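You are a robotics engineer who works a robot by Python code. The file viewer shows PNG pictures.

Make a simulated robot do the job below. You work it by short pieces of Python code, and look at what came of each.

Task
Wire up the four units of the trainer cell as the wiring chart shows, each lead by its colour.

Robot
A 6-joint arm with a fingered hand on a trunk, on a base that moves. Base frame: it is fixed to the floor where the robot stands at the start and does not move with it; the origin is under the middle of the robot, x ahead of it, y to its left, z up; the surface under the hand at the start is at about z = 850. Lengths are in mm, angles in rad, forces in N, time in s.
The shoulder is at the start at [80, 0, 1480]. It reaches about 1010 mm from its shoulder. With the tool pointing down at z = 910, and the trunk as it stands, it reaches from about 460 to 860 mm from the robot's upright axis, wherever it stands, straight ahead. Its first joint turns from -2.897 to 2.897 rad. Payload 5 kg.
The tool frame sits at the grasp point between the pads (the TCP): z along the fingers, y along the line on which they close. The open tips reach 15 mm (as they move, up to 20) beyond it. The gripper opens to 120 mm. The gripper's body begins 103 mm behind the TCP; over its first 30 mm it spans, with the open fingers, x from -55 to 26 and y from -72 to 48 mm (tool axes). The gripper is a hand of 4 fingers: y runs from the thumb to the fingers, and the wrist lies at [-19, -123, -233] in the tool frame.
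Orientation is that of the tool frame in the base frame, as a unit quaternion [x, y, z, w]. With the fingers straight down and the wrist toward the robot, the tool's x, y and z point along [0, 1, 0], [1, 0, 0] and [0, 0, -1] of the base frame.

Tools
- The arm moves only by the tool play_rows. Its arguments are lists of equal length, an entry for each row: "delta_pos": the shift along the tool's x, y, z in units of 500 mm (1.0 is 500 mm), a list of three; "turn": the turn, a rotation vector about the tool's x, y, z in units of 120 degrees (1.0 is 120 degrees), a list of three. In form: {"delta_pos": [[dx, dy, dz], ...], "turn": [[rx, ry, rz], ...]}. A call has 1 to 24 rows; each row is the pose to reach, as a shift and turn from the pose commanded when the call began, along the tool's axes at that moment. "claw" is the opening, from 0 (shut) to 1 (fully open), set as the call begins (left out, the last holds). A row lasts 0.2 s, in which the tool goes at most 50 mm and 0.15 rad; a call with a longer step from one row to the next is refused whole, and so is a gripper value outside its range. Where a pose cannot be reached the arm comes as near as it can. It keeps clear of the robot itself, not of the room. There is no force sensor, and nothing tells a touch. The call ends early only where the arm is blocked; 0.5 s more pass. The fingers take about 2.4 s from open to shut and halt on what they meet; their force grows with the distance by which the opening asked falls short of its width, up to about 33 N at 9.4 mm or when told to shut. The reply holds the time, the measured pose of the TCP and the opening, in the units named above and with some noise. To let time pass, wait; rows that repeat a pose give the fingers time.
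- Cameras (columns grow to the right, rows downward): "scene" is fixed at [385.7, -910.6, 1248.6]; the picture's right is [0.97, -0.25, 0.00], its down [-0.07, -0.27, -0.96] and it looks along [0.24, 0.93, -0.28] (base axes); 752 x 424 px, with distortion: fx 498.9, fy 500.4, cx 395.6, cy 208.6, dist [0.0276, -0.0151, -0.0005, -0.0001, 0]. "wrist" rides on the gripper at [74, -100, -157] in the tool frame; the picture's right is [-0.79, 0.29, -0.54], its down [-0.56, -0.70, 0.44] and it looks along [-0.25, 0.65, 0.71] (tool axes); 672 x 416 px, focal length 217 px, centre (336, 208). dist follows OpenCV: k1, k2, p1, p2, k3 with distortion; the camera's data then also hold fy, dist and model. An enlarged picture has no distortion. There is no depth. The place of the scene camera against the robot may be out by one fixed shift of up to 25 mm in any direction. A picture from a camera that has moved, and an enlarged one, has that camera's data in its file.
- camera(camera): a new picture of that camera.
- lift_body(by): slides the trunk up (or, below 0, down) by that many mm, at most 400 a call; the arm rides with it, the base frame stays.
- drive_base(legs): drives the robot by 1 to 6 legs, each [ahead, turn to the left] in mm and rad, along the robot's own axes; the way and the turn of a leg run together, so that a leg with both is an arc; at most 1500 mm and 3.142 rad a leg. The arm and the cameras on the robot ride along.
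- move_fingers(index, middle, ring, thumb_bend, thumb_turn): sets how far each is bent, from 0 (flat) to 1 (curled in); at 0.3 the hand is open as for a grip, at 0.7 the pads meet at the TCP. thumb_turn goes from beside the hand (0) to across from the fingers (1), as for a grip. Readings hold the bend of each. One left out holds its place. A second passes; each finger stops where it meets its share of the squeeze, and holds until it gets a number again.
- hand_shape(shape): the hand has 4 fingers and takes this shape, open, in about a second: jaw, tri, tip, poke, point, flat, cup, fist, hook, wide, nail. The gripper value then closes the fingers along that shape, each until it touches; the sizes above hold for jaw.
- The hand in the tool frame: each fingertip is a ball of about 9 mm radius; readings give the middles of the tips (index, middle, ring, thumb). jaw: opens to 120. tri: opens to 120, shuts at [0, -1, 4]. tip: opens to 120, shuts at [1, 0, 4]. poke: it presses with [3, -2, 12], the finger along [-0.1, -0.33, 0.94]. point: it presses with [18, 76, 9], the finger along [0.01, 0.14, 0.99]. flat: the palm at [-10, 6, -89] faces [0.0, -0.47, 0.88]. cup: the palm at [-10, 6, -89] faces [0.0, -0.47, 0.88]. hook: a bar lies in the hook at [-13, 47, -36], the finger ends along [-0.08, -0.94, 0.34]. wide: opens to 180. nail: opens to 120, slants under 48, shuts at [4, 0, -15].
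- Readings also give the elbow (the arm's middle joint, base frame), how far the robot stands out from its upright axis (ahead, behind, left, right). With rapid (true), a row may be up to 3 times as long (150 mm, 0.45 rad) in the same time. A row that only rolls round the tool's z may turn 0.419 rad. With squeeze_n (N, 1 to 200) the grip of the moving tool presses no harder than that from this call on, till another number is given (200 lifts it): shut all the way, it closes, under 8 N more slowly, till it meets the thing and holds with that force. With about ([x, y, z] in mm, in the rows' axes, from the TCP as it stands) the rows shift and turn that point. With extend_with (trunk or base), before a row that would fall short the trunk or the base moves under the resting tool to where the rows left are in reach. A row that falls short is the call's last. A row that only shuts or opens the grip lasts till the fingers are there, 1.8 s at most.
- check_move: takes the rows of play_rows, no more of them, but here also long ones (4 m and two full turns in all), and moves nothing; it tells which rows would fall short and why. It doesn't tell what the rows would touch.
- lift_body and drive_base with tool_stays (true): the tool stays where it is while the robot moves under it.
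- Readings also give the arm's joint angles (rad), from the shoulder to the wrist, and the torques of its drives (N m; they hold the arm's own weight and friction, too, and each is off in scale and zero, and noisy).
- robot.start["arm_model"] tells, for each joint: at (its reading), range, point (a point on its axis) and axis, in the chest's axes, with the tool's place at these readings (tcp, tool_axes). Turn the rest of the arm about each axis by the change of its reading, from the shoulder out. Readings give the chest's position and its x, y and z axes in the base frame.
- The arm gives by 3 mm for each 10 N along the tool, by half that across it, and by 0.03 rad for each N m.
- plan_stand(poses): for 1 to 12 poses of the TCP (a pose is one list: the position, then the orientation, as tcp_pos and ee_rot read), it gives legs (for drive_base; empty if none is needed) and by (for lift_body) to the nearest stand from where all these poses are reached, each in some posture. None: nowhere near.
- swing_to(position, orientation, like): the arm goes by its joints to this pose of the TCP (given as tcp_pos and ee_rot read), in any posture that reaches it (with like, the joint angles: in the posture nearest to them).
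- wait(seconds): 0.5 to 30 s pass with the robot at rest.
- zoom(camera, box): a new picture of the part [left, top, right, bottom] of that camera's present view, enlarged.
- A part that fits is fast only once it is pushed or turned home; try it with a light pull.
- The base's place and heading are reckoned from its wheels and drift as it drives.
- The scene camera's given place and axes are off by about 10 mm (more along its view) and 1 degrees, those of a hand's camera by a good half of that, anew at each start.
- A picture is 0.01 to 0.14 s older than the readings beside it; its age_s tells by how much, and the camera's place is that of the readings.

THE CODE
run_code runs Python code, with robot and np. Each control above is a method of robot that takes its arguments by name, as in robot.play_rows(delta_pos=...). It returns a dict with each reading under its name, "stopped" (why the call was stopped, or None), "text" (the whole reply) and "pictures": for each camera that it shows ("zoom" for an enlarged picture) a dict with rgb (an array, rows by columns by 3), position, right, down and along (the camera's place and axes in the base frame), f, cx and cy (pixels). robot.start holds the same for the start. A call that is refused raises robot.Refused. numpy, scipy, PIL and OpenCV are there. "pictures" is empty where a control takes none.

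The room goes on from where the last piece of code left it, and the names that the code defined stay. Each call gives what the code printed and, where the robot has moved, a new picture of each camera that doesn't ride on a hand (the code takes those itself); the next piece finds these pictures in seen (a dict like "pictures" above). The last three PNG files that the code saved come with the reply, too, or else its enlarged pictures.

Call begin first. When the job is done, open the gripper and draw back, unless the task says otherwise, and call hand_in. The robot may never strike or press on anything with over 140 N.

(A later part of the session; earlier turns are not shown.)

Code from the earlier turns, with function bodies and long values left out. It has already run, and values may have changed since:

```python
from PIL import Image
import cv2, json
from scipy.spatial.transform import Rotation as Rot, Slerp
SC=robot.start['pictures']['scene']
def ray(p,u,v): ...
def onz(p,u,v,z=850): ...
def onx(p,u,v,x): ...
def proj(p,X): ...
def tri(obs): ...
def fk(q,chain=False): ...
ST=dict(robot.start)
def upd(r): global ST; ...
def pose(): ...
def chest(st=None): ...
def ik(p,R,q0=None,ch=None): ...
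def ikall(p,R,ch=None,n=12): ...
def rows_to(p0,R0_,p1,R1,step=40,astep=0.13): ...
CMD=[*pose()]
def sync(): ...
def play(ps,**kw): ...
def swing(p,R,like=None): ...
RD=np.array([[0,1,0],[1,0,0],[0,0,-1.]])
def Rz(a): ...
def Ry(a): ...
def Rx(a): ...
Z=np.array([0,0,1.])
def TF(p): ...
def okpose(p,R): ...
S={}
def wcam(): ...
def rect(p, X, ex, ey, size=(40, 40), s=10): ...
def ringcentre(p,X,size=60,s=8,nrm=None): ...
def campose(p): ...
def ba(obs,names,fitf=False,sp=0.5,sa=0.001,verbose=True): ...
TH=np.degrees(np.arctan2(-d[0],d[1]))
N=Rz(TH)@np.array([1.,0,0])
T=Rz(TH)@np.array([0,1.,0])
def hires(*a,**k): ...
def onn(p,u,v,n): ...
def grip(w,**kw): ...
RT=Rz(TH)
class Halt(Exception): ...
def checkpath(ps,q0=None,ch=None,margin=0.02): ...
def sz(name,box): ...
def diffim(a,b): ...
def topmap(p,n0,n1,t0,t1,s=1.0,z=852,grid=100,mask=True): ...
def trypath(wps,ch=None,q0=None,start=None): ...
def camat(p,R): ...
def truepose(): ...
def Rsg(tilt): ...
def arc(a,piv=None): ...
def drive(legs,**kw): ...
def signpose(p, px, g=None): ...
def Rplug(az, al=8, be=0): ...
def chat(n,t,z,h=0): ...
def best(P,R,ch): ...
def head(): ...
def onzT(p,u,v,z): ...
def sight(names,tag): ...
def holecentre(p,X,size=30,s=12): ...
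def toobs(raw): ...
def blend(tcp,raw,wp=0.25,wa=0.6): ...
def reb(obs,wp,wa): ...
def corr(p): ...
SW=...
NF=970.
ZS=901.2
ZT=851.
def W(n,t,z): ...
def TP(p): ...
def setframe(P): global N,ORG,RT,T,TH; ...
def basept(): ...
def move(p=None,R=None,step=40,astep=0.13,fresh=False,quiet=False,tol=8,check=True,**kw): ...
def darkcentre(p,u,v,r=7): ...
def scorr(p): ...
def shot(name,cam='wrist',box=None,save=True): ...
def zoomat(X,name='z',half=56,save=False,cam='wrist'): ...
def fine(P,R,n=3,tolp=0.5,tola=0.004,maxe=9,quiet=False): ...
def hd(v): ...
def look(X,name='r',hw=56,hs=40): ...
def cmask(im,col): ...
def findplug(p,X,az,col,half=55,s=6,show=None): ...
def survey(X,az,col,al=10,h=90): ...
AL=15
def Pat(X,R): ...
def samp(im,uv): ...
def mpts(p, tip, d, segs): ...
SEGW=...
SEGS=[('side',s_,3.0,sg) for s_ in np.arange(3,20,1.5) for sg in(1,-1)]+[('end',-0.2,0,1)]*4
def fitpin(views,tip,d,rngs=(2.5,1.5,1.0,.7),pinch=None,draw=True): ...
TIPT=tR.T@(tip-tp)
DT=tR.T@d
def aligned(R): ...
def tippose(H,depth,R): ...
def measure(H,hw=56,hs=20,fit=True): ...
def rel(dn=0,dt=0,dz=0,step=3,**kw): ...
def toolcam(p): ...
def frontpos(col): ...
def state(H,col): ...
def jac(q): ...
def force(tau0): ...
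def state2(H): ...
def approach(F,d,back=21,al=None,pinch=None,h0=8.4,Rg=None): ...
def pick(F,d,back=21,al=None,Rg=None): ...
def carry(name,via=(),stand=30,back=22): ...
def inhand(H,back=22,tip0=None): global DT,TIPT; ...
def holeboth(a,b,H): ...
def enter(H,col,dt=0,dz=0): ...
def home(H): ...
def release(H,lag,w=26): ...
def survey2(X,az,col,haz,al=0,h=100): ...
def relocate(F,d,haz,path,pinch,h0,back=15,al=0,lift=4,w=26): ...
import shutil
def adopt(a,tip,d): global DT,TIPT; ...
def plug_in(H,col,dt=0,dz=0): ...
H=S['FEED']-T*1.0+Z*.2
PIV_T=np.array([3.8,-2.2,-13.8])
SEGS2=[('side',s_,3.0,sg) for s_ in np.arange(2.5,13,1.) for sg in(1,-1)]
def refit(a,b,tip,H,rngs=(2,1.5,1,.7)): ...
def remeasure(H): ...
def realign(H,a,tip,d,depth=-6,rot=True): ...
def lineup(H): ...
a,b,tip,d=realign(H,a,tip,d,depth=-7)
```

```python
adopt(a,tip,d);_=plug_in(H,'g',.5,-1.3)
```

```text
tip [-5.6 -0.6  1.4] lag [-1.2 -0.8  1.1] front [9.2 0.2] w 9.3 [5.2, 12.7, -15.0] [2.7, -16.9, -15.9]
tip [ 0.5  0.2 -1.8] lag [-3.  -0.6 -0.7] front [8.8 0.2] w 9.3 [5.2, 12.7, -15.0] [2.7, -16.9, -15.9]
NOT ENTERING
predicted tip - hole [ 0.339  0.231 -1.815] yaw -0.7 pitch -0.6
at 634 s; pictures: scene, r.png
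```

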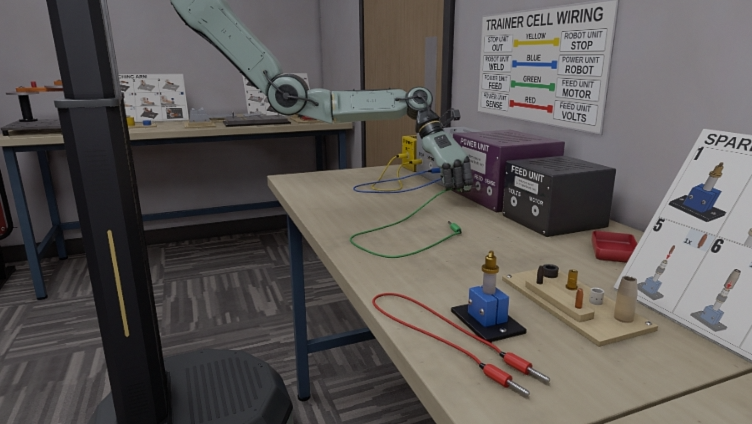

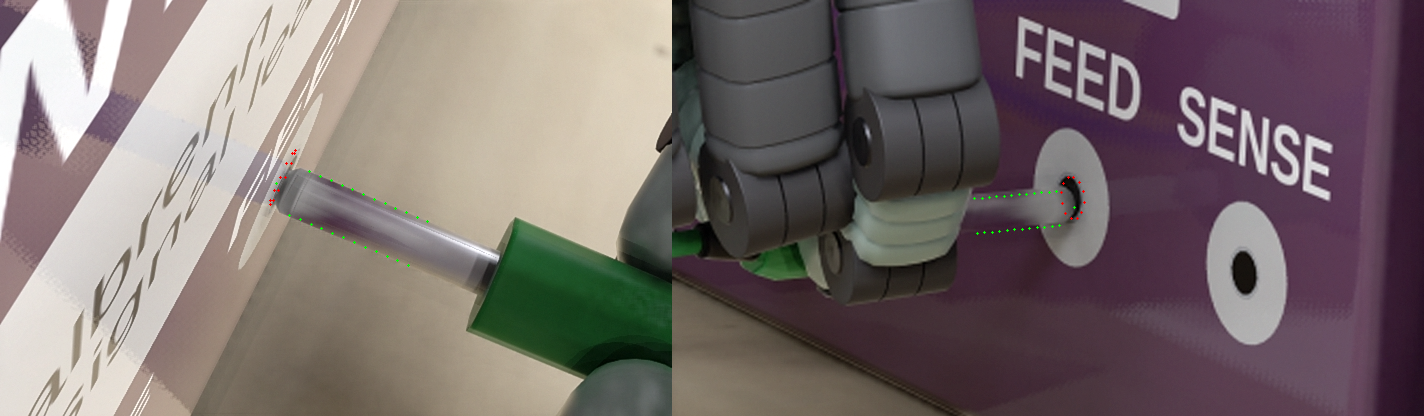

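```python
def enter(H,col,dt=0,dz=0,first=True):
    e,lag0,f0,p=state(H,col)
    rel(-e[0]-2 if first else 1,dt,dz,step=2)
    for k in range(5):
        rel(3 if k<2 else 4,step=2);e,lag,f,p=state(H,col)
        sl=np.nanmin(np.abs(f-f0)) if not np.all(np.isnan(f-f0)) else 0
        if e[0]<9 and (sl>1.2 or lag[0]-lag0[0]<-3.5): print('NOT ENTERING');return False
        if e[0]>11.5 or sl>1.5: break
    return True
if enter(H,'g',0,1.0,first=False):
    e,lag=home(H)
    if e[0]>30: release(H,lag)
    else: measure(H)
else: measure(H)
```

```text
tip [ 0.3  0.2 -1.8] lag [-3.1 -0.6 -0.7] front [10.   0.2] w 9.3 [5.2, 12.7, -15.0] [2.7, -16.9, -15.9]
tip [ 5.1  0.4 -0.3] lag [-1.8 -0.7 -0.7] front [6.2 0.1] w 9.3 [5.2, 12.7, -15.0] [2.7, -16.9, -15.9]
tip [ 7.8  1.1 -0.6] lag [-2.6  0.5 -0.7] front [5.6 0.1] w 9.3 [5.2, 12.7, -15.0] [2.7, -16.9, -15.9]
tip [11.4  0.3 -0.4] lag [-2.3 -0.4 -0.6] front [7.2 0.8] w 9.3 [5.2, 12.7, -15.0] [2.7, -16.9, -15.9]
tip [15.3  0.7 -0.1] lag [-2.6  0.2 -0.2] front [1. 1.] w 9.4 [5.2, 12.7, -15.0] [2.6, -16.3, -16.9]
tip [15.6  0.6 -0.3] lag [-2.3  0.2 -0.4] w 8.3 tau [-0.84, 1.22]
tip [17.3  0.4  0.9] lag [-3.9 -0.2  0.8] w 7.7 tau [-1.02, 1.28]
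tip [19.   0.5 -0.6] lag [-4.8  0.4 -0.8] w 7.7 tau [-0.69, 2.02]
tip [21.1 -0.  -0.7] lag [-6.1 -0.3 -0.7] w 7.7 tau [-0.57, 2.54]
tip [24.6  0.1 -0.9] lag [-5.6 -0.4 -1.1] w 7.7 tau [-0.57, 2.42]
tip [28.  -0.2 -0.8] lag [-5.1 -0.6 -1.1] w 7.7 tau [-0.58, 2.45]
tip [30.1 -1.1  0.2] lag [-5.  -1.5  0.1] w 7.4 tau [-0.69, 2.69]
tip [30.7 -0.4 -0.4] lag [-6.5 -1.1 -0.5] w 7.4 tau [-0.64, 2.26]
tip [31.4 -0.4 -0.5] lag [-8.1 -0.9 -0.4] w 7.3 tau [-0.47, 3.35]
tip [32.5 -0.3  0.3] lag [-8.7 -0.8  0.7] w 7.5 tau [-0.42, 4.04]
at [890.473 162.888 935.6  ] err [-3.392 -0.359 -1.585] ang 0.008 q [0.365, 0.541, 0.0, 1.269, -0.559, -1.421, 1.353] w 26.1
at 651 s; pictures: scene, r.png
```

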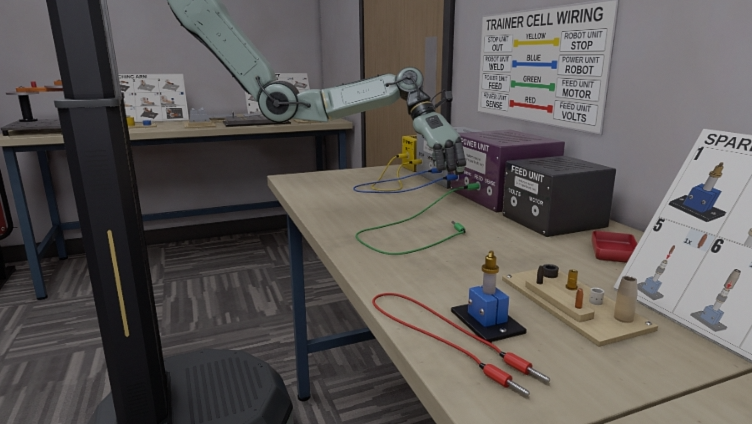

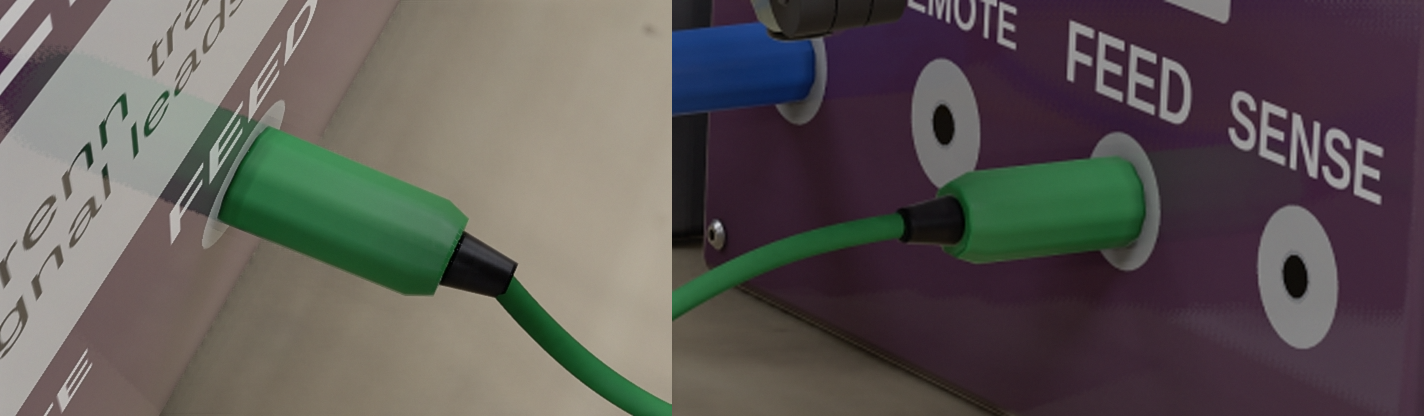

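```python
move(W(800,200,1040),Rplug(50,8),tol=12)
move(W(780,230,1130),Rplug(105,0),tol=12);upd(robot.wait(seconds=.5))
p=hires('lp0',k=2,box=(0,0,336,416))
im=topmap(p,480,1000,-100,750,s=1.5,z=853,grid=50)
def pxm(n,t,n1=1000,t1=750,s=1.5): return (int((t1-t)*s),int((n1-n)*s))
cv2.polylines(im,[np.array([pxm(714,155),pxm(904,158),pxm(895,577),pxm(705,574)])],True,(255,0,0),1)
Image.fromarray(im).save('r.png')
```

```text
at [ 797.778  198.708 1040.1  ] err [-2.222 -1.292  0.1  ] ang 0.005 q [0.576, 0.361, 0.0, 1.915, 0.019, -1.618, 0.209] w 26.1
at [ 778.73   229.998 1130.6  ] err [-1.27  -0.002  0.6  ] ang 0.003 q [0.686, 0.562, 0.0, 1.911, 0.55, -1.979, -0.567] w 26.1
at 656 s; pictures: scene, lp0.png, r.png
```

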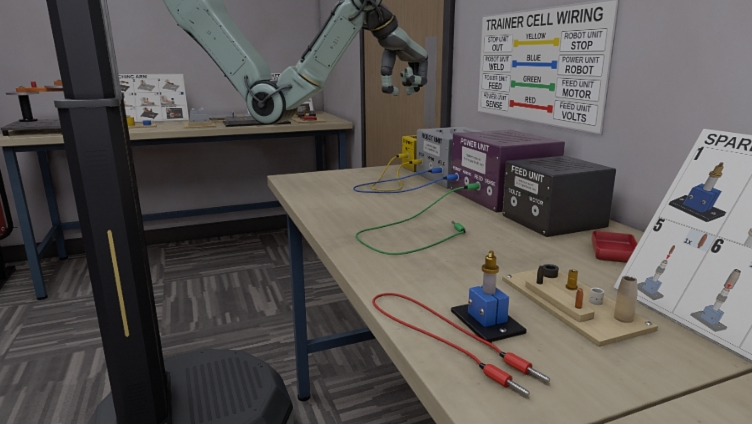

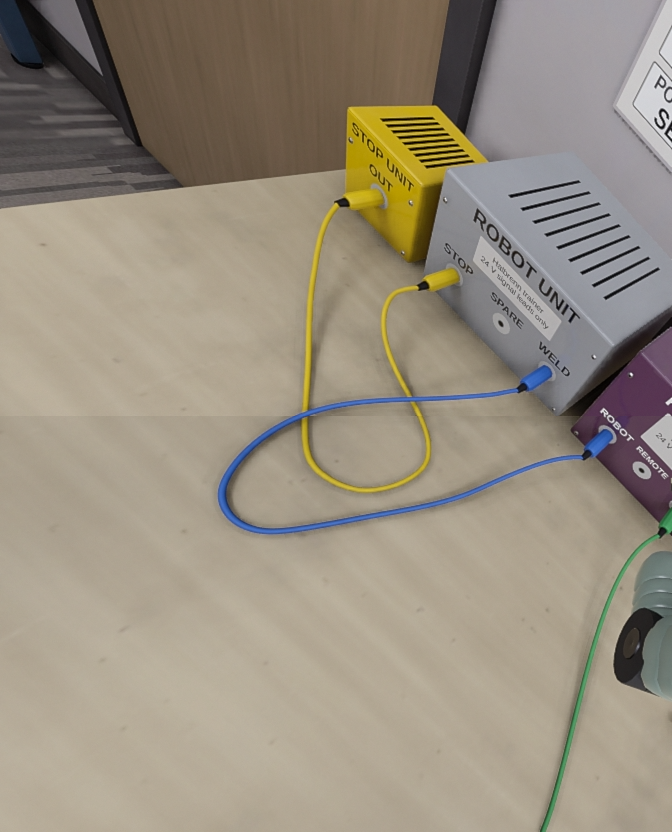

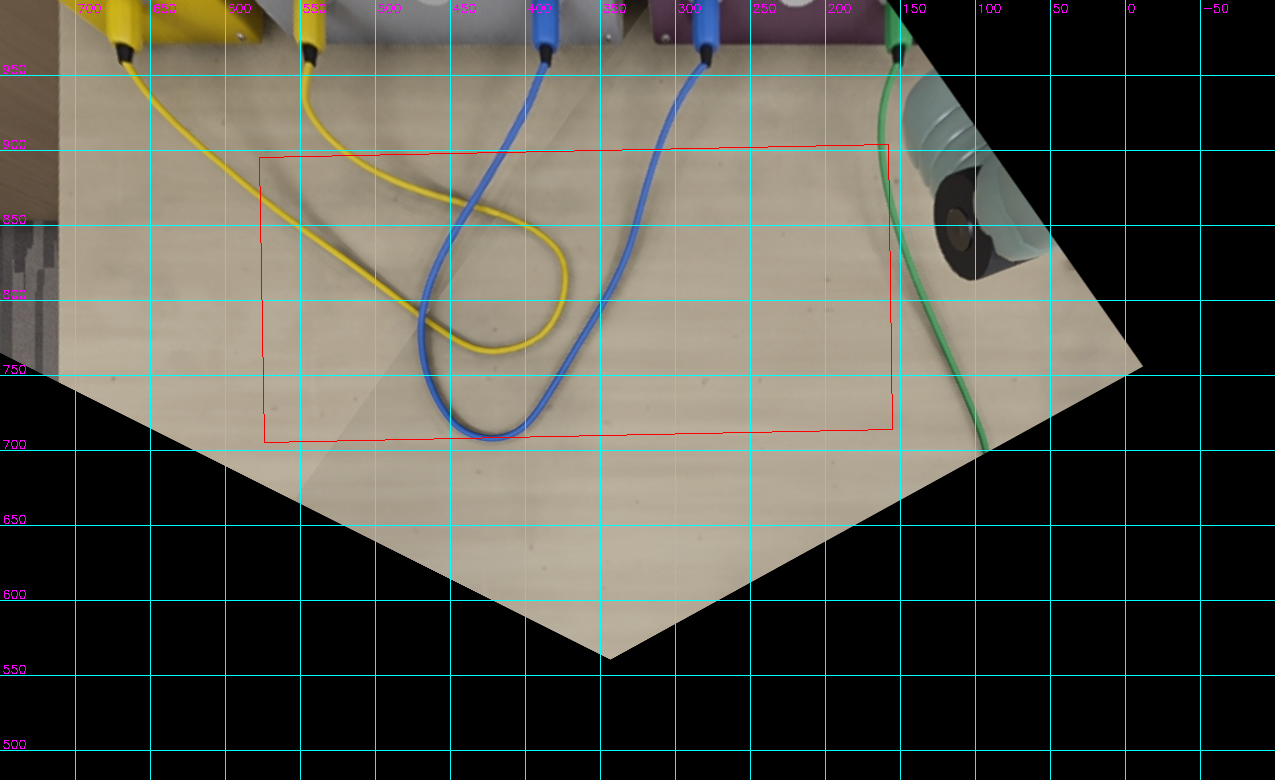

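```python
upd(robot.hand_shape(shape='poke'));upd(robot.wait(seconds=.5));print(ST['fingertips'])
PK=np.array(ST['fingertips'][0])
Rp=Rplug(75,0)
def pk(n,t,h): return W(n,t,ZT+h)-Rp@PK
move(pk(695,365,70),Rp,tol=12);fine(pk(695,365,70),Rp,n=1)
move(pk(695,365,25),Rp,step=15,quiet=True);fine(pk(695,365,25),Rp,n=2)
for h in (16,13,11.5,10,9):
    move(pk(695,365,h),Rp,step=6,quiet=True);e=TF(truepose()[0]-pk(695,365,0));print(h,e,ST['joint torques'][1],ST['joint torques'][3])
    if e[2]-h>1.5: break
a,b=look(W(715,390,856),hw=90,hs=45)
```

```text
[[4.4, 0.4, 3.8], [-11.7, -3.8, -55.8], [-33.4, -9.9, -65.0], [10.0, -5.0, -45.3]]
at [691.628 359.935 925.4  ] err [-1.846 -0.918  0.6  ] ang 0.007 q [0.38, -0.117, 0.0, 2.171, 0.056, -1.414, -0.075] w 0.0
fine err [ 0.035 -0.214  1.284] [ 4.284  2.96  -0.725]
fine err [-0.938 -0.422  1.262] [-6.024 -2.144  0.804]
16 [-0.383 -1.175 16.007] 7.54 8.37
13 [-0.798 -0.727 13.834] 7.11 7.79
11.5 [-0.737 -1.619 11.887] 6.84 7.64
10 [-0.708 -1.644  9.945] 7.66 8.15
9 [ 0.279 -1.905  8.446] 7.22 8.77
at 665 s; pictures: scene, r.png
```

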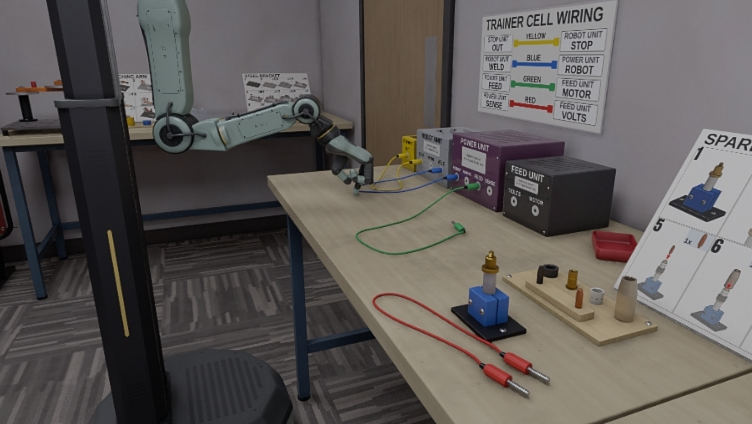

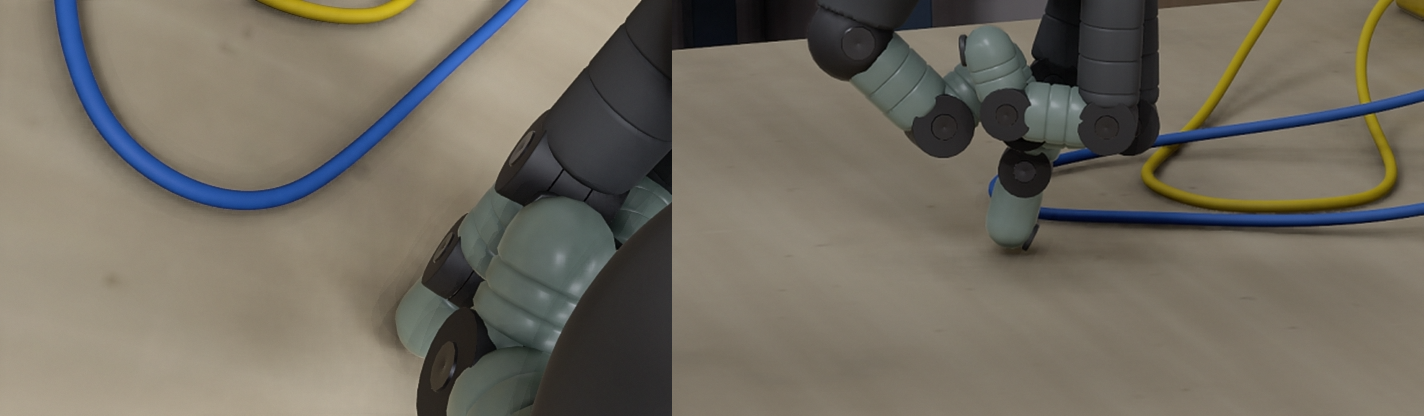

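```python
move(pk(745,435,8.8),Rp,step=10)
a1,b1=look(W(770,450,856),hw=110,hs=55)
move(pk(785,500,8.8),Rp,step=10)
a2,b2=look(W(790,480,856),hw=110,hs=55)
Image.fromarray(np.vstack([np.hstack([a['rgb'],b['rgb'][:416]]) for a,b in ((a1,b1),(a2,b2))])).save('r.png')
```

```text
at [743.036 429.246 864.5  ] err [-0.439 -1.608  0.9  ] ang 0.007 q [0.133, -0.072, 0.0, 1.936, -0.108, -1.223, 0.162] w 0.0
at [783.147 493.383 863.9  ] err [-0.328 -2.471  0.3  ] ang 0.009 q [-0.047, 0.023, 0.0, 1.833, -0.22, -1.243, 0.342] w 0.0
at 670 s; pictures: scene, r.png
```

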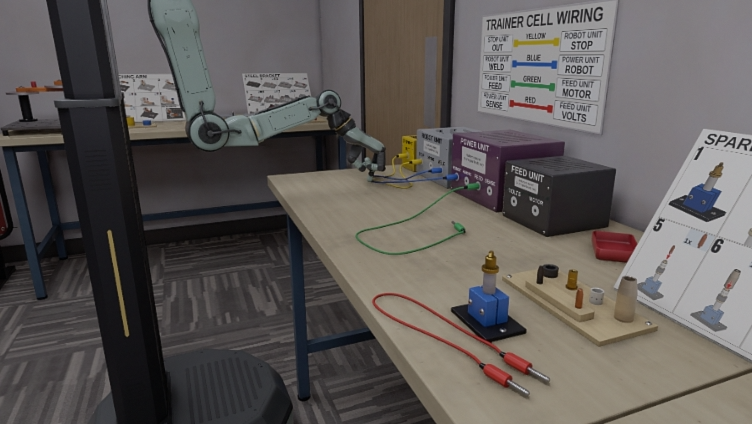

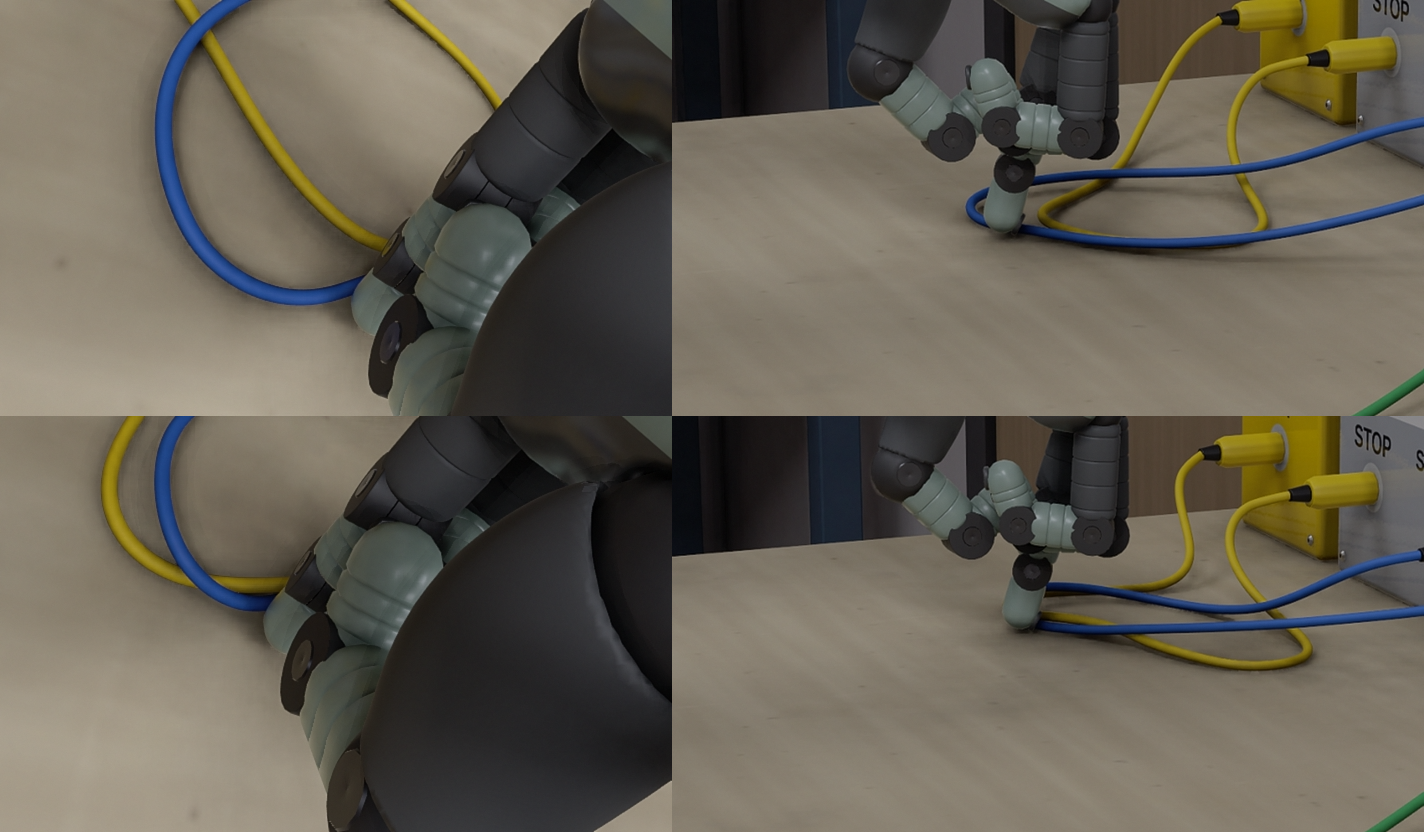

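```python
move(pk(778,488,14),Rp,step=10,quiet=True)
move(pk(770,470,90),Rp,step=25,quiet=True)
def mapview(name,P=None,az=105,n0=480,t0=-100,t1=750,box=(0,0,336,416)):
    move(W(780,300,1120) if P is None else P,Rplug(az,0),tol=12);upd(robot.wait(seconds=.5))
    p=hires(name,k=2,box=box)
    im=topmap(p,n0,1000,t0,t1,s=1.5,z=853,grid=50)
    cv2.polylines(im,[np.array([pxm(a,b,1000,t1) for a,b in ((714,155),(904,158),(895,577),(705,574))])],True,(255,0,0),1)
    Image.fromarray(im).save('r.png');return p
p=mapview('lp1')
```

```text
at [ 777.888  300.208 1121.5  ] err [-2.112  0.208  1.5  ] ang 0.010 q [0.564, 0.475, 0.0, 2.046, 0.483, -1.979, -0.471] w 0.0
at 674 s; pictures: scene, lp1.png, r.png
```

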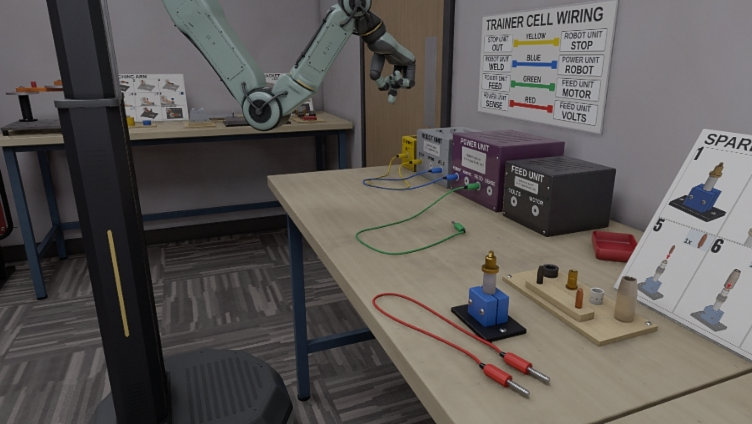

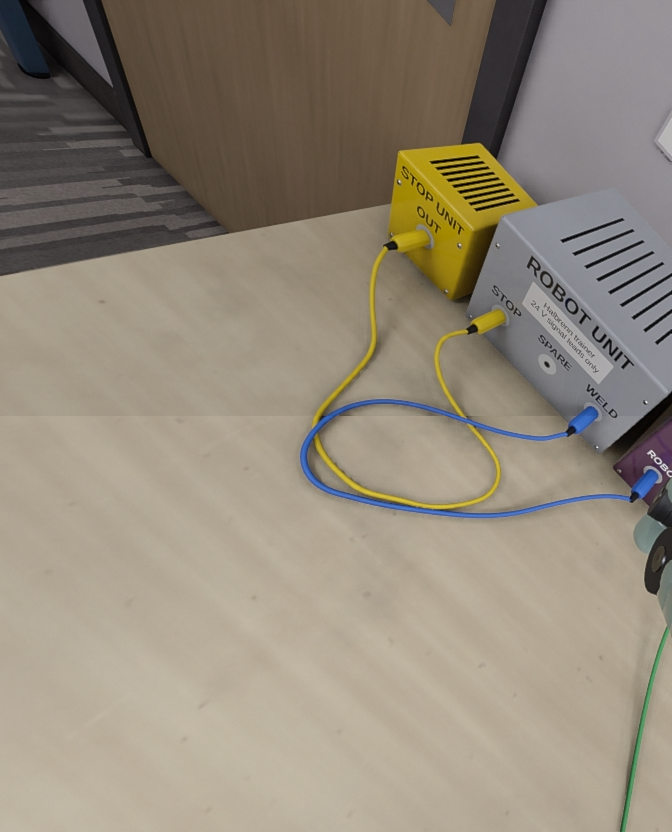

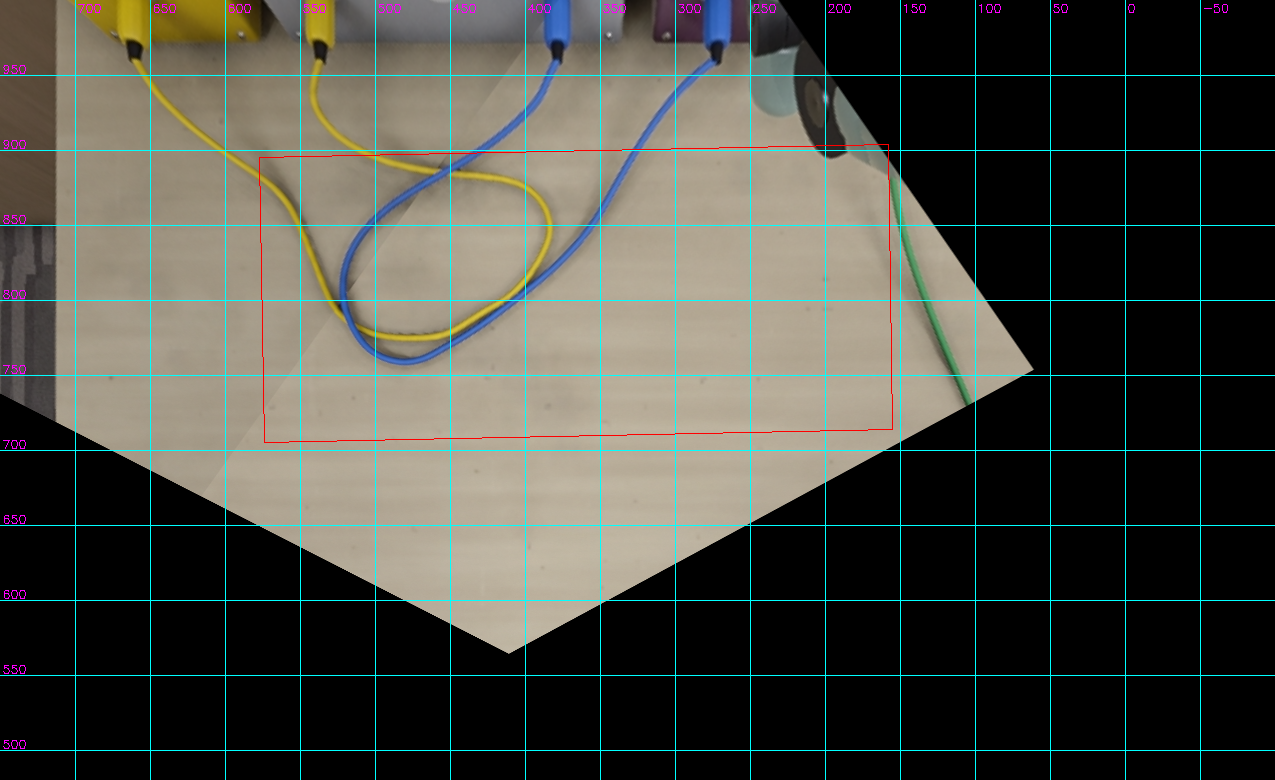

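```python
def head(): return np.degrees(ST['robot x, y, heading'][2])-TH
def drive(legs,**kw):
    r=upd(robot.drive_base(legs=[[float(a),float(b)] for a,b in legs],**kw));sync()
    print('base',basept(),'head %.1f'%head(),r['stopped'],'tcp',TP(CMD[0]),ST['grip_width'])
    if r['stopped']: raise Halt('base stopped')
    return r
def goto_stand(n,t,nb=80):
    drive([[nb-basept()[0],0]])
    drive([[0,np.radians(90-head())]])
    drive([[t-basept()[1],0]])
    drive([[0,np.radians(-head())]])
    drive([[n-basept()[0],0]])
for ch_ in [(205,0,1444),(205,-50,1444),(230,-30,1444)]:
    ch=chat(*ch_);print(ch_)
    for nm,P,R in [('MOTOR',W(960,-73,886),Rplug(0,15)),('SENSE',W(960,111,886),Rplug(0,15)),('r-rev',W(610,-490,866),Rplug(105,0)),('r-rev2',W(570,-500,866),Rplug(105,0)),('r-dir',W(610,-490,866),Rplug(-75,0)),('r-dir2',W(570,-500,866),Rplug(-75,0)),('r-dir up',W(570,-500,930),Rplug(-75,0))]:
        e,q,ez=best(P,R,ch);print('  ',nm,round(e,1),q,round(ez))
upd(robot.hand_shape(shape='nail'));grip(26)
move(W(820,470,1150),Rplug(90,0)@Rot.from_rotvec([0.2,0,0]).as_matrix(),tol=12)
goto_stand(215,-20)
```

```text
(205, 0, 1444)
   MOTOR 0.0 [-0.083  0.584  0.     1.043 -0.67  -1.458  1.762] 1126
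   SENSE 0.0 [-0.374  0.745  0.     0.748 -0.689 -1.538  2.072] 1171
   r-rev 0.0 [ 1.198  0.529  0.     1.117  0.641 -1.564 -1.437] 1112
   r-rev2 0.0 [ 1.269  0.517  0.     1.137  0.646 -1.613 -1.489] 1109
   r-dir 0.0 [ 0.786  0.668  0.     0.871 -0.573 -1.849  2.02 ] 1148
   r-dir2 0.0 [ 0.845  0.595  0.     1.003 -0.597 -1.866  1.935] 1129
   r-dir up 3.1 [ 0.846  0.597  0.     1.18  -0.639 -2.007  1.822] 1129
(205, -50, 1444)
   MOTOR 0.0 [-0.166  0.605  0.     1.006 -0.681 -1.497  1.837] 1131
   SENSE 0.0 [-0.444  0.859  0.     0.524 -0.686 -1.498  2.196] 1207
   r-rev 0.0 [ 1.164  0.396  0.     1.334  0.638 -1.612 -1.36 ] 1083
   r-rev2 0.0 [ 1.241  0.382  0.     1.355  0.647 -1.663 -1.416] 1081
   r-dir 0.0 [ 0.726  0.548  0.     1.084 -0.574 -1.96   2.02 ] 1117
   r-dir2 0.0 [ 0.786  0.48   0.     1.198 -0.6   -1.966  1.938] 1101
   r-dir up 30.7 [ 0.794  0.484  0.     1.32  -0.648 -2.007  1.841] 1102
(230, -30, 1444)
   MOTOR 0.0 [-0.139  0.516  0.     1.159 -0.675 -1.53   1.775] 1109
   SENSE 0.0 [-0.433  0.696  0.     0.84  -0.686 -1.609  2.09 ] 1156
   r-rev 0.0 [ 1.221  0.421  0.     1.294  0.644 -1.633 -1.414] 1088
   r-rev2 0.0 [ 1.297  0.414  0.     1.306  0.65  -1.682 -1.471] 1087
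   r-dir 0.0 [ 0.78   0.534  0.     1.109 -0.591 -1.939  1.966] 1113
   r-dir2 0.0 [ 0.843  0.473  0.     1.211 -0.614 -1.938  1.886] 1099
   r-dir up 21.8 [ 0.848  0.479  0.     1.347 -0.66  -2.007  1.782] 1101
Traceback (most recent call last):
  File "code108", line 19, in <module>
    move(W(820,470,1150),Rplug(90,0)@Rot.from_rotvec([0.2,0,0]).as_matrix(),tol=12)
    ~~~~^^^^^^^^^^^^^^^^^^^^^^^^^^^^^^^^^^^^^^^^^^^^^^^^^^^^^^^^^^^^^^^^^^^^^^^^^^^
  File "code53", line 26, in move
    if not ok: raise Halt('path not reachable %s of %d'%(info,len(ps)))
               ^^^^^^^^^^^^^^^^^^^^^^^^^^^^^^^^^^^^^^^^^^^^^^^^^^^^^^^^
Halt: path not reachable (0, 1.6, array([ 0.465,  0.487,  0.   ,  2.058,  0.392, -2.007, -0.377])) of 5
at 678 s; pictures: scene
```

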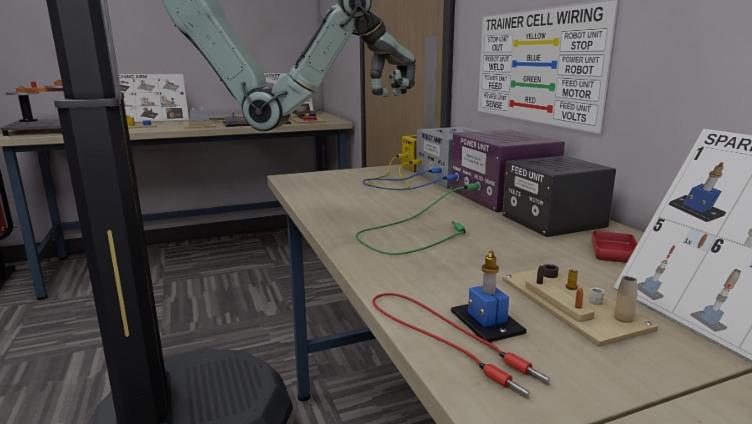

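```python
move(W(820,470,1140),RT@Ry(-15)@RD,tol=12)
goto_stand(205,15)
upd(robot.wait(seconds=1));shot('w')
```

```text
at [ 819.238  467.816 1141.6  ] err [-0.762 -2.184  1.6  ] ang 0.007 q [0.106, 0.29, 0.0, 2.297, 0.052, -1.679, -0.038] w 26.0
base [ 85.064 470.705   0.   ] head 1.6 None tcp [ 704.331  464.308 1140.9  ] 26.0
base [ 85.13 473.83   0.  ] head 89.1 None tcp [ 115.101 1096.521 1140.6  ] 26.0
base [78.195 -1.448  0.   ] head 88.9 None tcp [ 114.115  622.47  1142.1  ] 26.0
base [81.797  1.65   0.   ] head 0.1 None tcp [ 699.887  -25.301 1141.8  ] 26.0
base [203.092  -2.783   0.   ] head 0.2 None tcp [ 828.483  -25.576 1138.8  ] 26.0
at 697 s; pictures: scene, w.png
```

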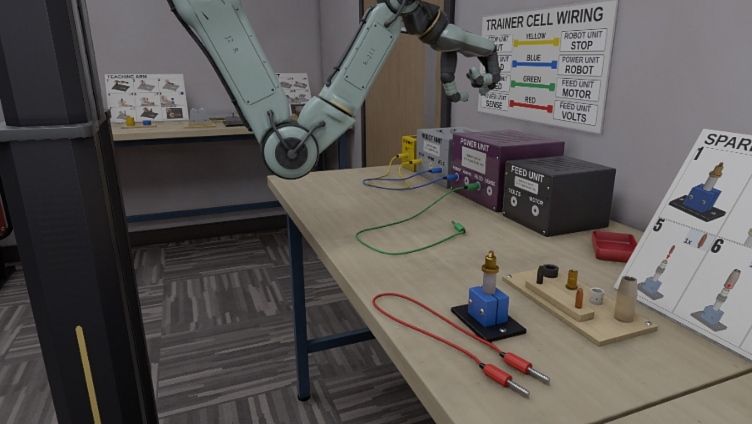

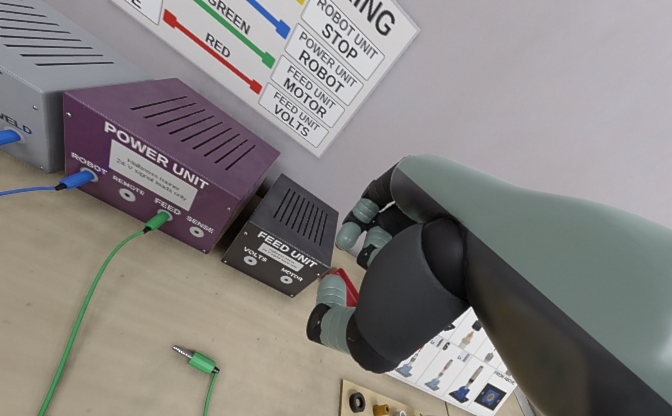

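```python
def relocalize(names,views,size=44):
    obs={n:[] for n in names}
    for P,Rt in views:
        move(P,Rt,tol=12,quiet=True);upd(robot.wait(seconds=.5))
        for n in names:
            u,v=proj(wcam(),S[n])
            if not(20<u<652 and 20<v<396): continue
            p=zoomat(S[n]);o=holecentre(p,S[n],size=size,s=10)
            if o is not None: obs[n].append((p,*proj(p,o[0])))
    P={}
    for n in names:
        if len(obs[n])>=3:
            X,e=tri(obs[n]);P[n]=X;print(n,TP(X),len(e),np.round(e,1))
    return P
vs=[(W(840,-60,1060),RT@Ry(-15)@RD),(W(820,-130,1020),RT@Rz(15)@Ry(-25)@RD),(W(830,-40,1000),RT@Rz(35)@Ry(-15)@RD),(W(820,0,970),Rplug(30,25)),(W(820,40,970),Rplug(0,20)),(W(830,110,990),Rplug(0,20))]
print(trypath(vs))
P4=relocalize(['REMOTE','SENSE','VOLTS','MOTOR'],vs)
```

```text
(True, array([-0.476,  0.379,  0.   ,  1.669, -0.792, -1.955,  1.82 ]))
REMOTE [966.268 231.131 899.995] 4 [1.2 0.4 0.4 1.2]
SENSE [967.227 115.675 899.991] 6 [1.3 0.5 0.2 0.8 0.7 1. ]
VOLTS [967.965  10.178 899.867] 6 [1.2 0.5 0.4 0.7 0.7 1. ]
MOTOR [968.478 -70.259 899.853] 6 [1.2 0.5 0.6 0.7 0.7 1.1]
at 709 s; pictures: scene, 1430_zoom.png, 1431_zoom.png, 1432_zoom.png
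```

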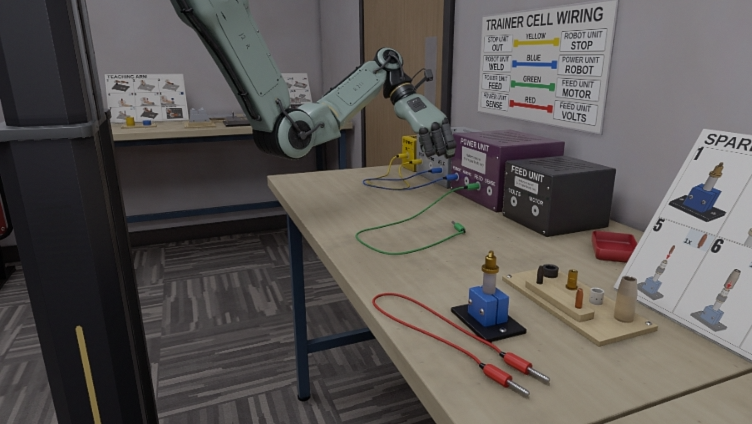

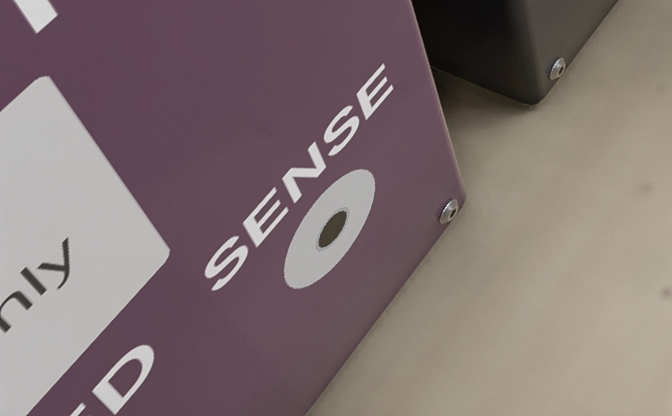

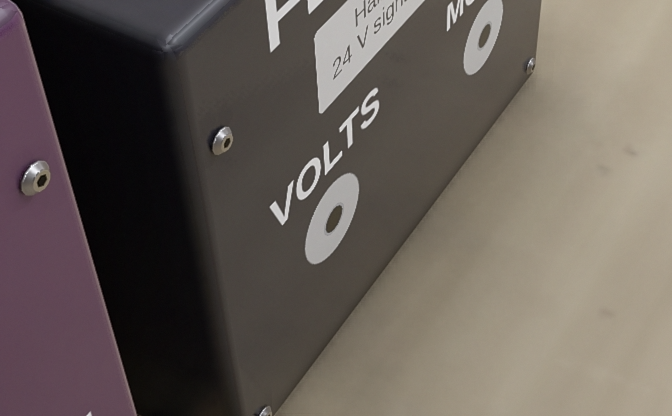

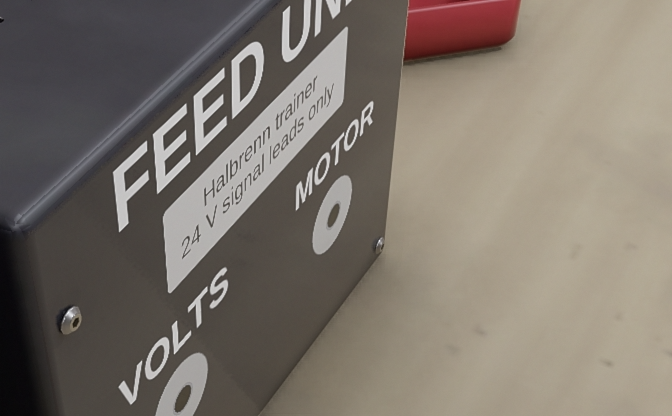

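```python
setframe(P4)
for n in SW: S[n]=W(NF,SW[n],ZS)
X=onz(scorr(dict(SC)),459,228,858.5);print(TP(X))
move(W(830,20,980),Rplug(60,10),tol=12,quiet=True)
F,d,im=survey(X,90,'g');Image.fromarray(im).save('r2.png')
```

```text
frame 8.993939432863952 [-4.154  7.36   0.   ] {'REMOTE': [970.0, 227.1, 900.0], 'SENSE': [970.1, 111.6, 900.0], 'VOLTS': [970.0, 6.1, 899.9], 'MOTOR': [970.0, -74.3, 899.9]}
[813.924  -7.913 858.5  ]
at [830.893 -42.071 943.3  ] err [-3.031  0.842  2.3  ] ang 0.005 q [0.232, 0.19, 0.0, 1.845, 0.281, -1.431, -0.127] w 26.1
plug front [816.2   7.4] az 82.4 len 35.8 width 15.3 +-0.0
at 713 s; pictures: scene, r2.png
```

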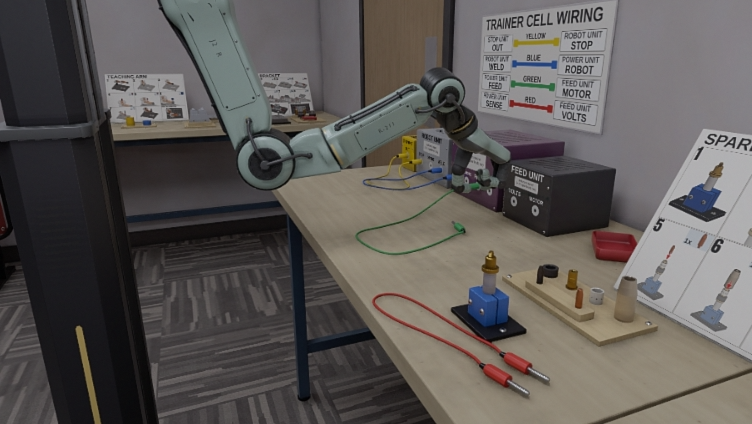

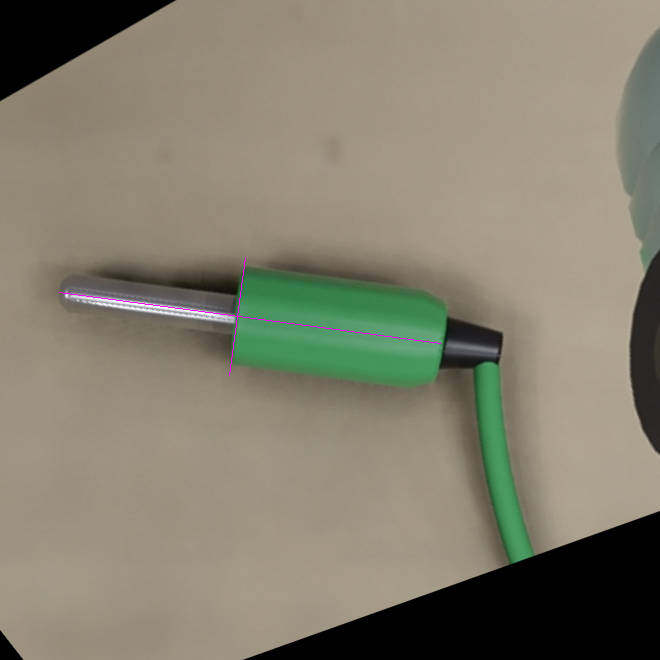

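```python
def inhand(H,back=22):
    global TIPT,DT
    upd(robot.wait(seconds=.5))
    tp,tR=pose();DT0=np.array([0.968,-0.04,0.247]);TIP0=PIV_T+DT0*(30+back)
    X=tp+tR@TIP0
    a=zoomat(X-N*2,'lw',half=70);b=zoomat(X,'ls',half=28,cam='scene')
    Image.fromarray(np.hstack([a['rgb'],b['rgb'][:416]])).save('r.png')
    tp,tR=a['tool']
    tip,d=refit(a,b,tp+tR@TIP0,H,rngs=(3,3,2,1.5,1,.7));adopt(a,tip,d);print('in tool',TIPT,DT)
    return a,b
G,Pg,Rg=pick(F,d,back=22)
shutil.copy('r.png','r0.png')
if ST['grip_width']>8:
    carry('MOTOR',via=[(840,-50,900,40)],stand=30,back=22)
    H=S['MOTOR'].copy();a,b=inhand(H,back=22);X=holeboth(a,b,H)
```

```text
fine err [-0.515 -0.339 -1.323] [-2.67   1.959 -1.209]
9 [1.  0.4 9.6] 10.88 8.35
4 [ 0.5 -0.2  4. ] 10.93 7.85
1 [-1.1  0.7  1. ] 11.91 8.9
-1 [-0.4  0.1  0.3] 10.96 7.4
-2.5 [-0.2  0.3  0.1] 10.58 6.88
closed 11.1 [4.5, 12.8, -15.1] [3.7, -18.1, -17.0]
lifted 10.2 [4.5, 12.8, -15.1] [2.6, -18.5, -16.3]
(True, array([-0.082,  0.579,  0.   ,  1.048, -0.669, -1.454,  1.756]))
at [813.903 -15.083 884.3  ] err [ 0.284 -1.184  1.119] ang 0.003 q [0.185, 0.072, 0.0, 1.799, 0.253, -1.23, 0.026] w 10.2
at [841.988 -51.927 884.6  ] err [ 0.337 -0.31   0.897] ang 0.005 q [0.017, 0.105, 0.0, 1.759, -0.339, -1.257, 0.937] w 10.2
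at [890.021 -75.323 886.1  ] err [ 1.796 -0.023  0.197] ang 0.002 q [-0.093, 0.377, 0.0, 1.381, -0.665, -1.56, 1.684] w 10.2
fine err [0.243 0.655 0.64 ] [-4.004  5.981  2.794]
tip [939.164 -69.257 902.263] yaw 2.5 pitch 1.5 med res mm 0.13 45
fit tip - hole [-30.836   3.743   1.063] via pinch yaw 3.8 pitch 1.6 len 50.8
in tool [53.142 -5.384 -2.316] [ 0.973 -0.052  0.227]
hole wrist [-0.    -1.257 -1.327] scene [ 0.    -0.132 -0.104]
hole both [-0.393 -0.537  0.033] [0.05305669517968407, 0.053056695179367515]
at 731 s; pictures: scene, r0.png, r.png, r2.png
```

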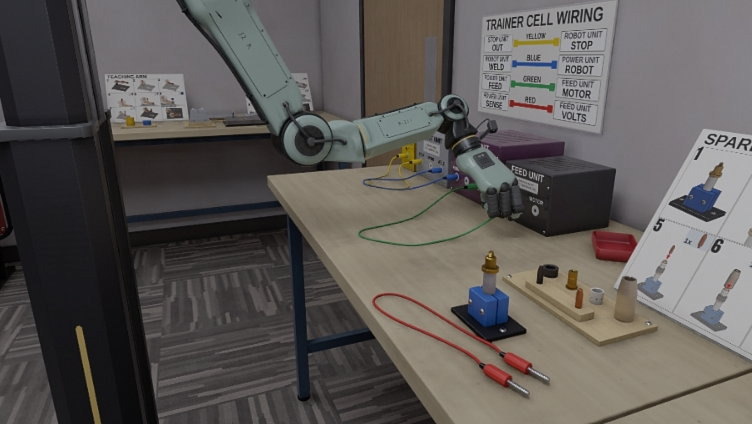

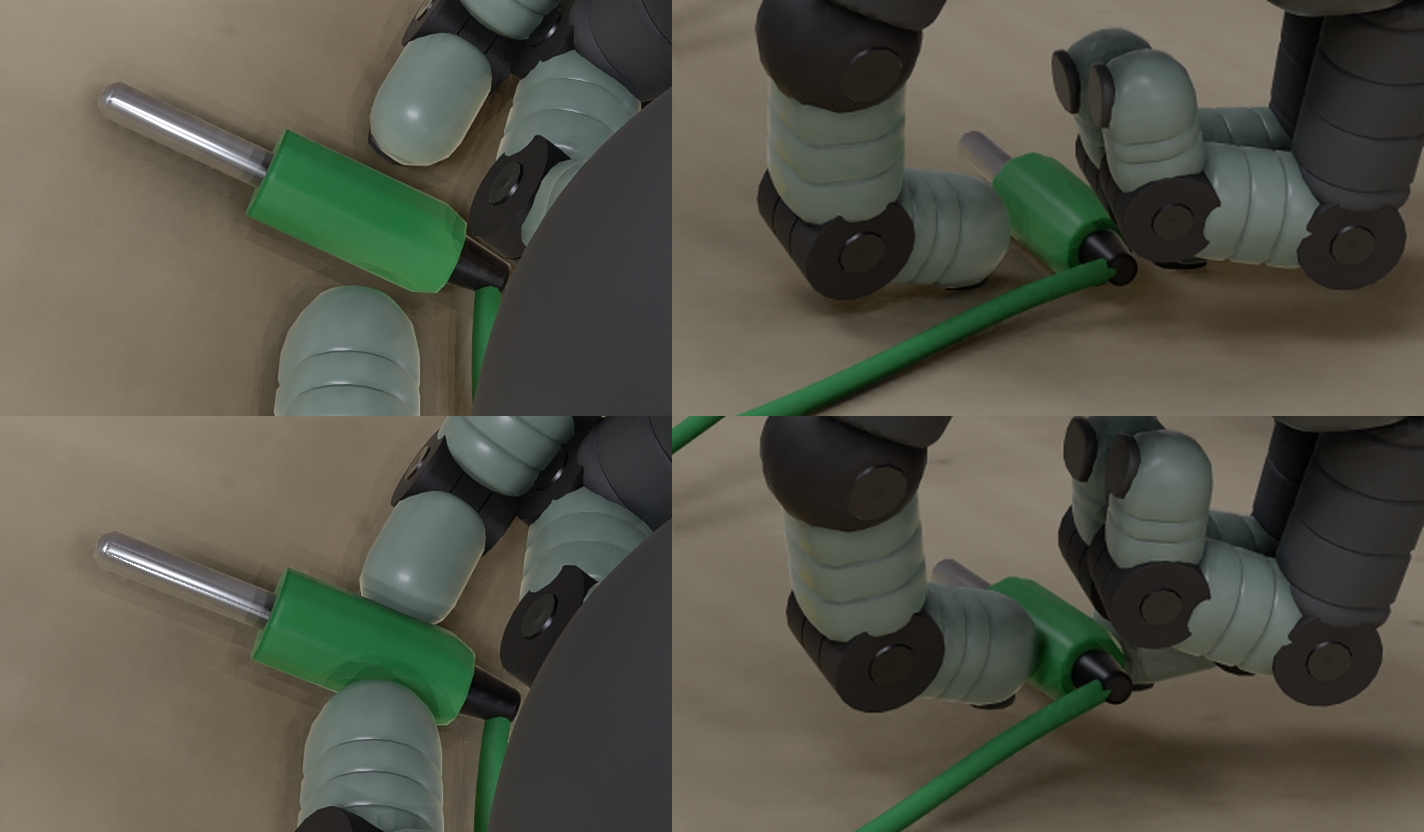

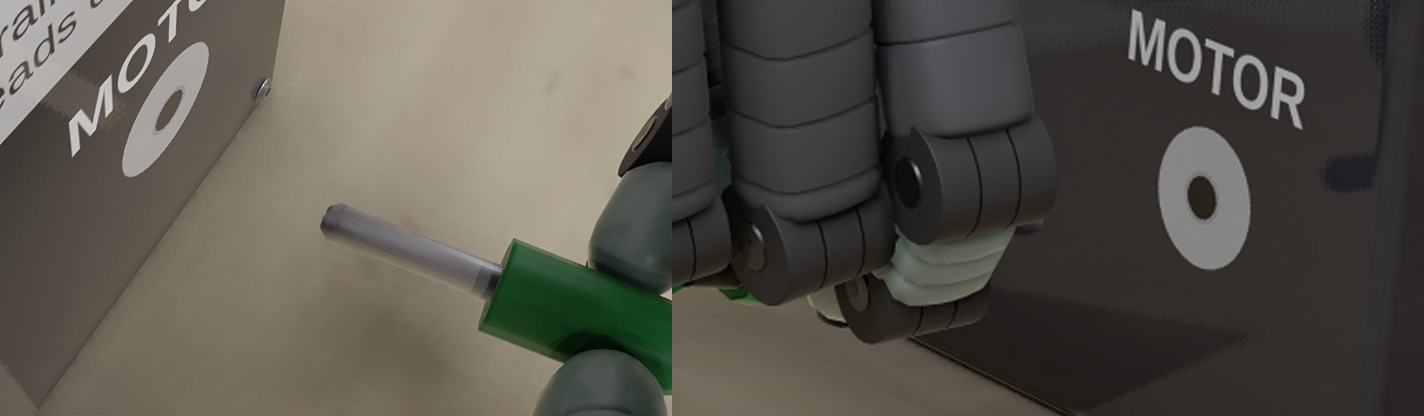

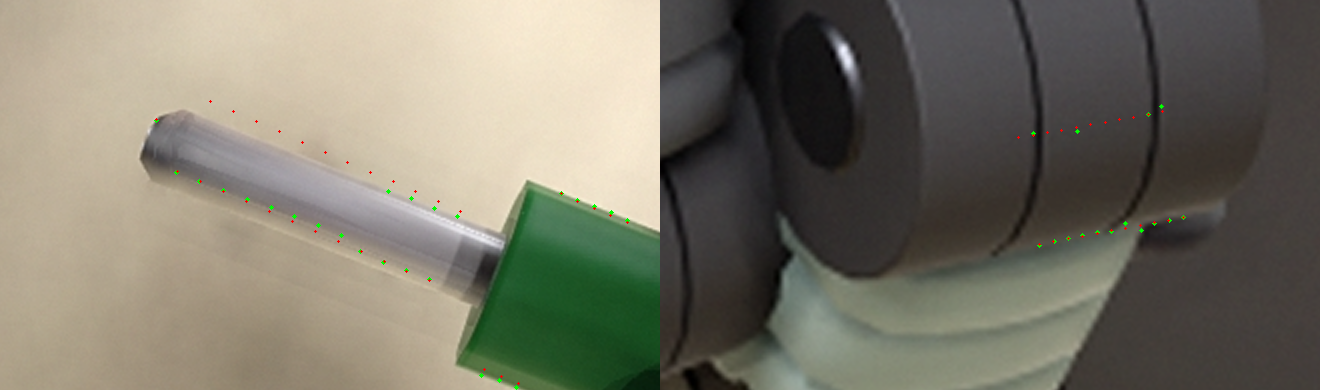

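```python
Ry_=Rplug(-22,AL);Py=Pat(W(885,-73,902),Ry_)
move(Py,Ry_,step=10,astep=.06)
a,b=inhand(H,back=22)
```

```text
at [883.377 -75.082 884.9  ] err [-0.97   0.135 -0.803] ang 0.003 q [-0.124, 0.515, 0.0, 1.159, -0.695, -1.763, 2.056] w 10.2
tip [933.363 -88.4   899.973] yaw -18.7 pitch -1.5 med res mm 0.12 60
fit tip - hole [-36.637 -15.4    -1.227] via pinch yaw -18.0 pitch -1.9 len 51.1
in tool [52.677 -5.763  0.823] [ 0.957 -0.063  0.283]
at 733 s; pictures: scene, r.png, r2.png
```

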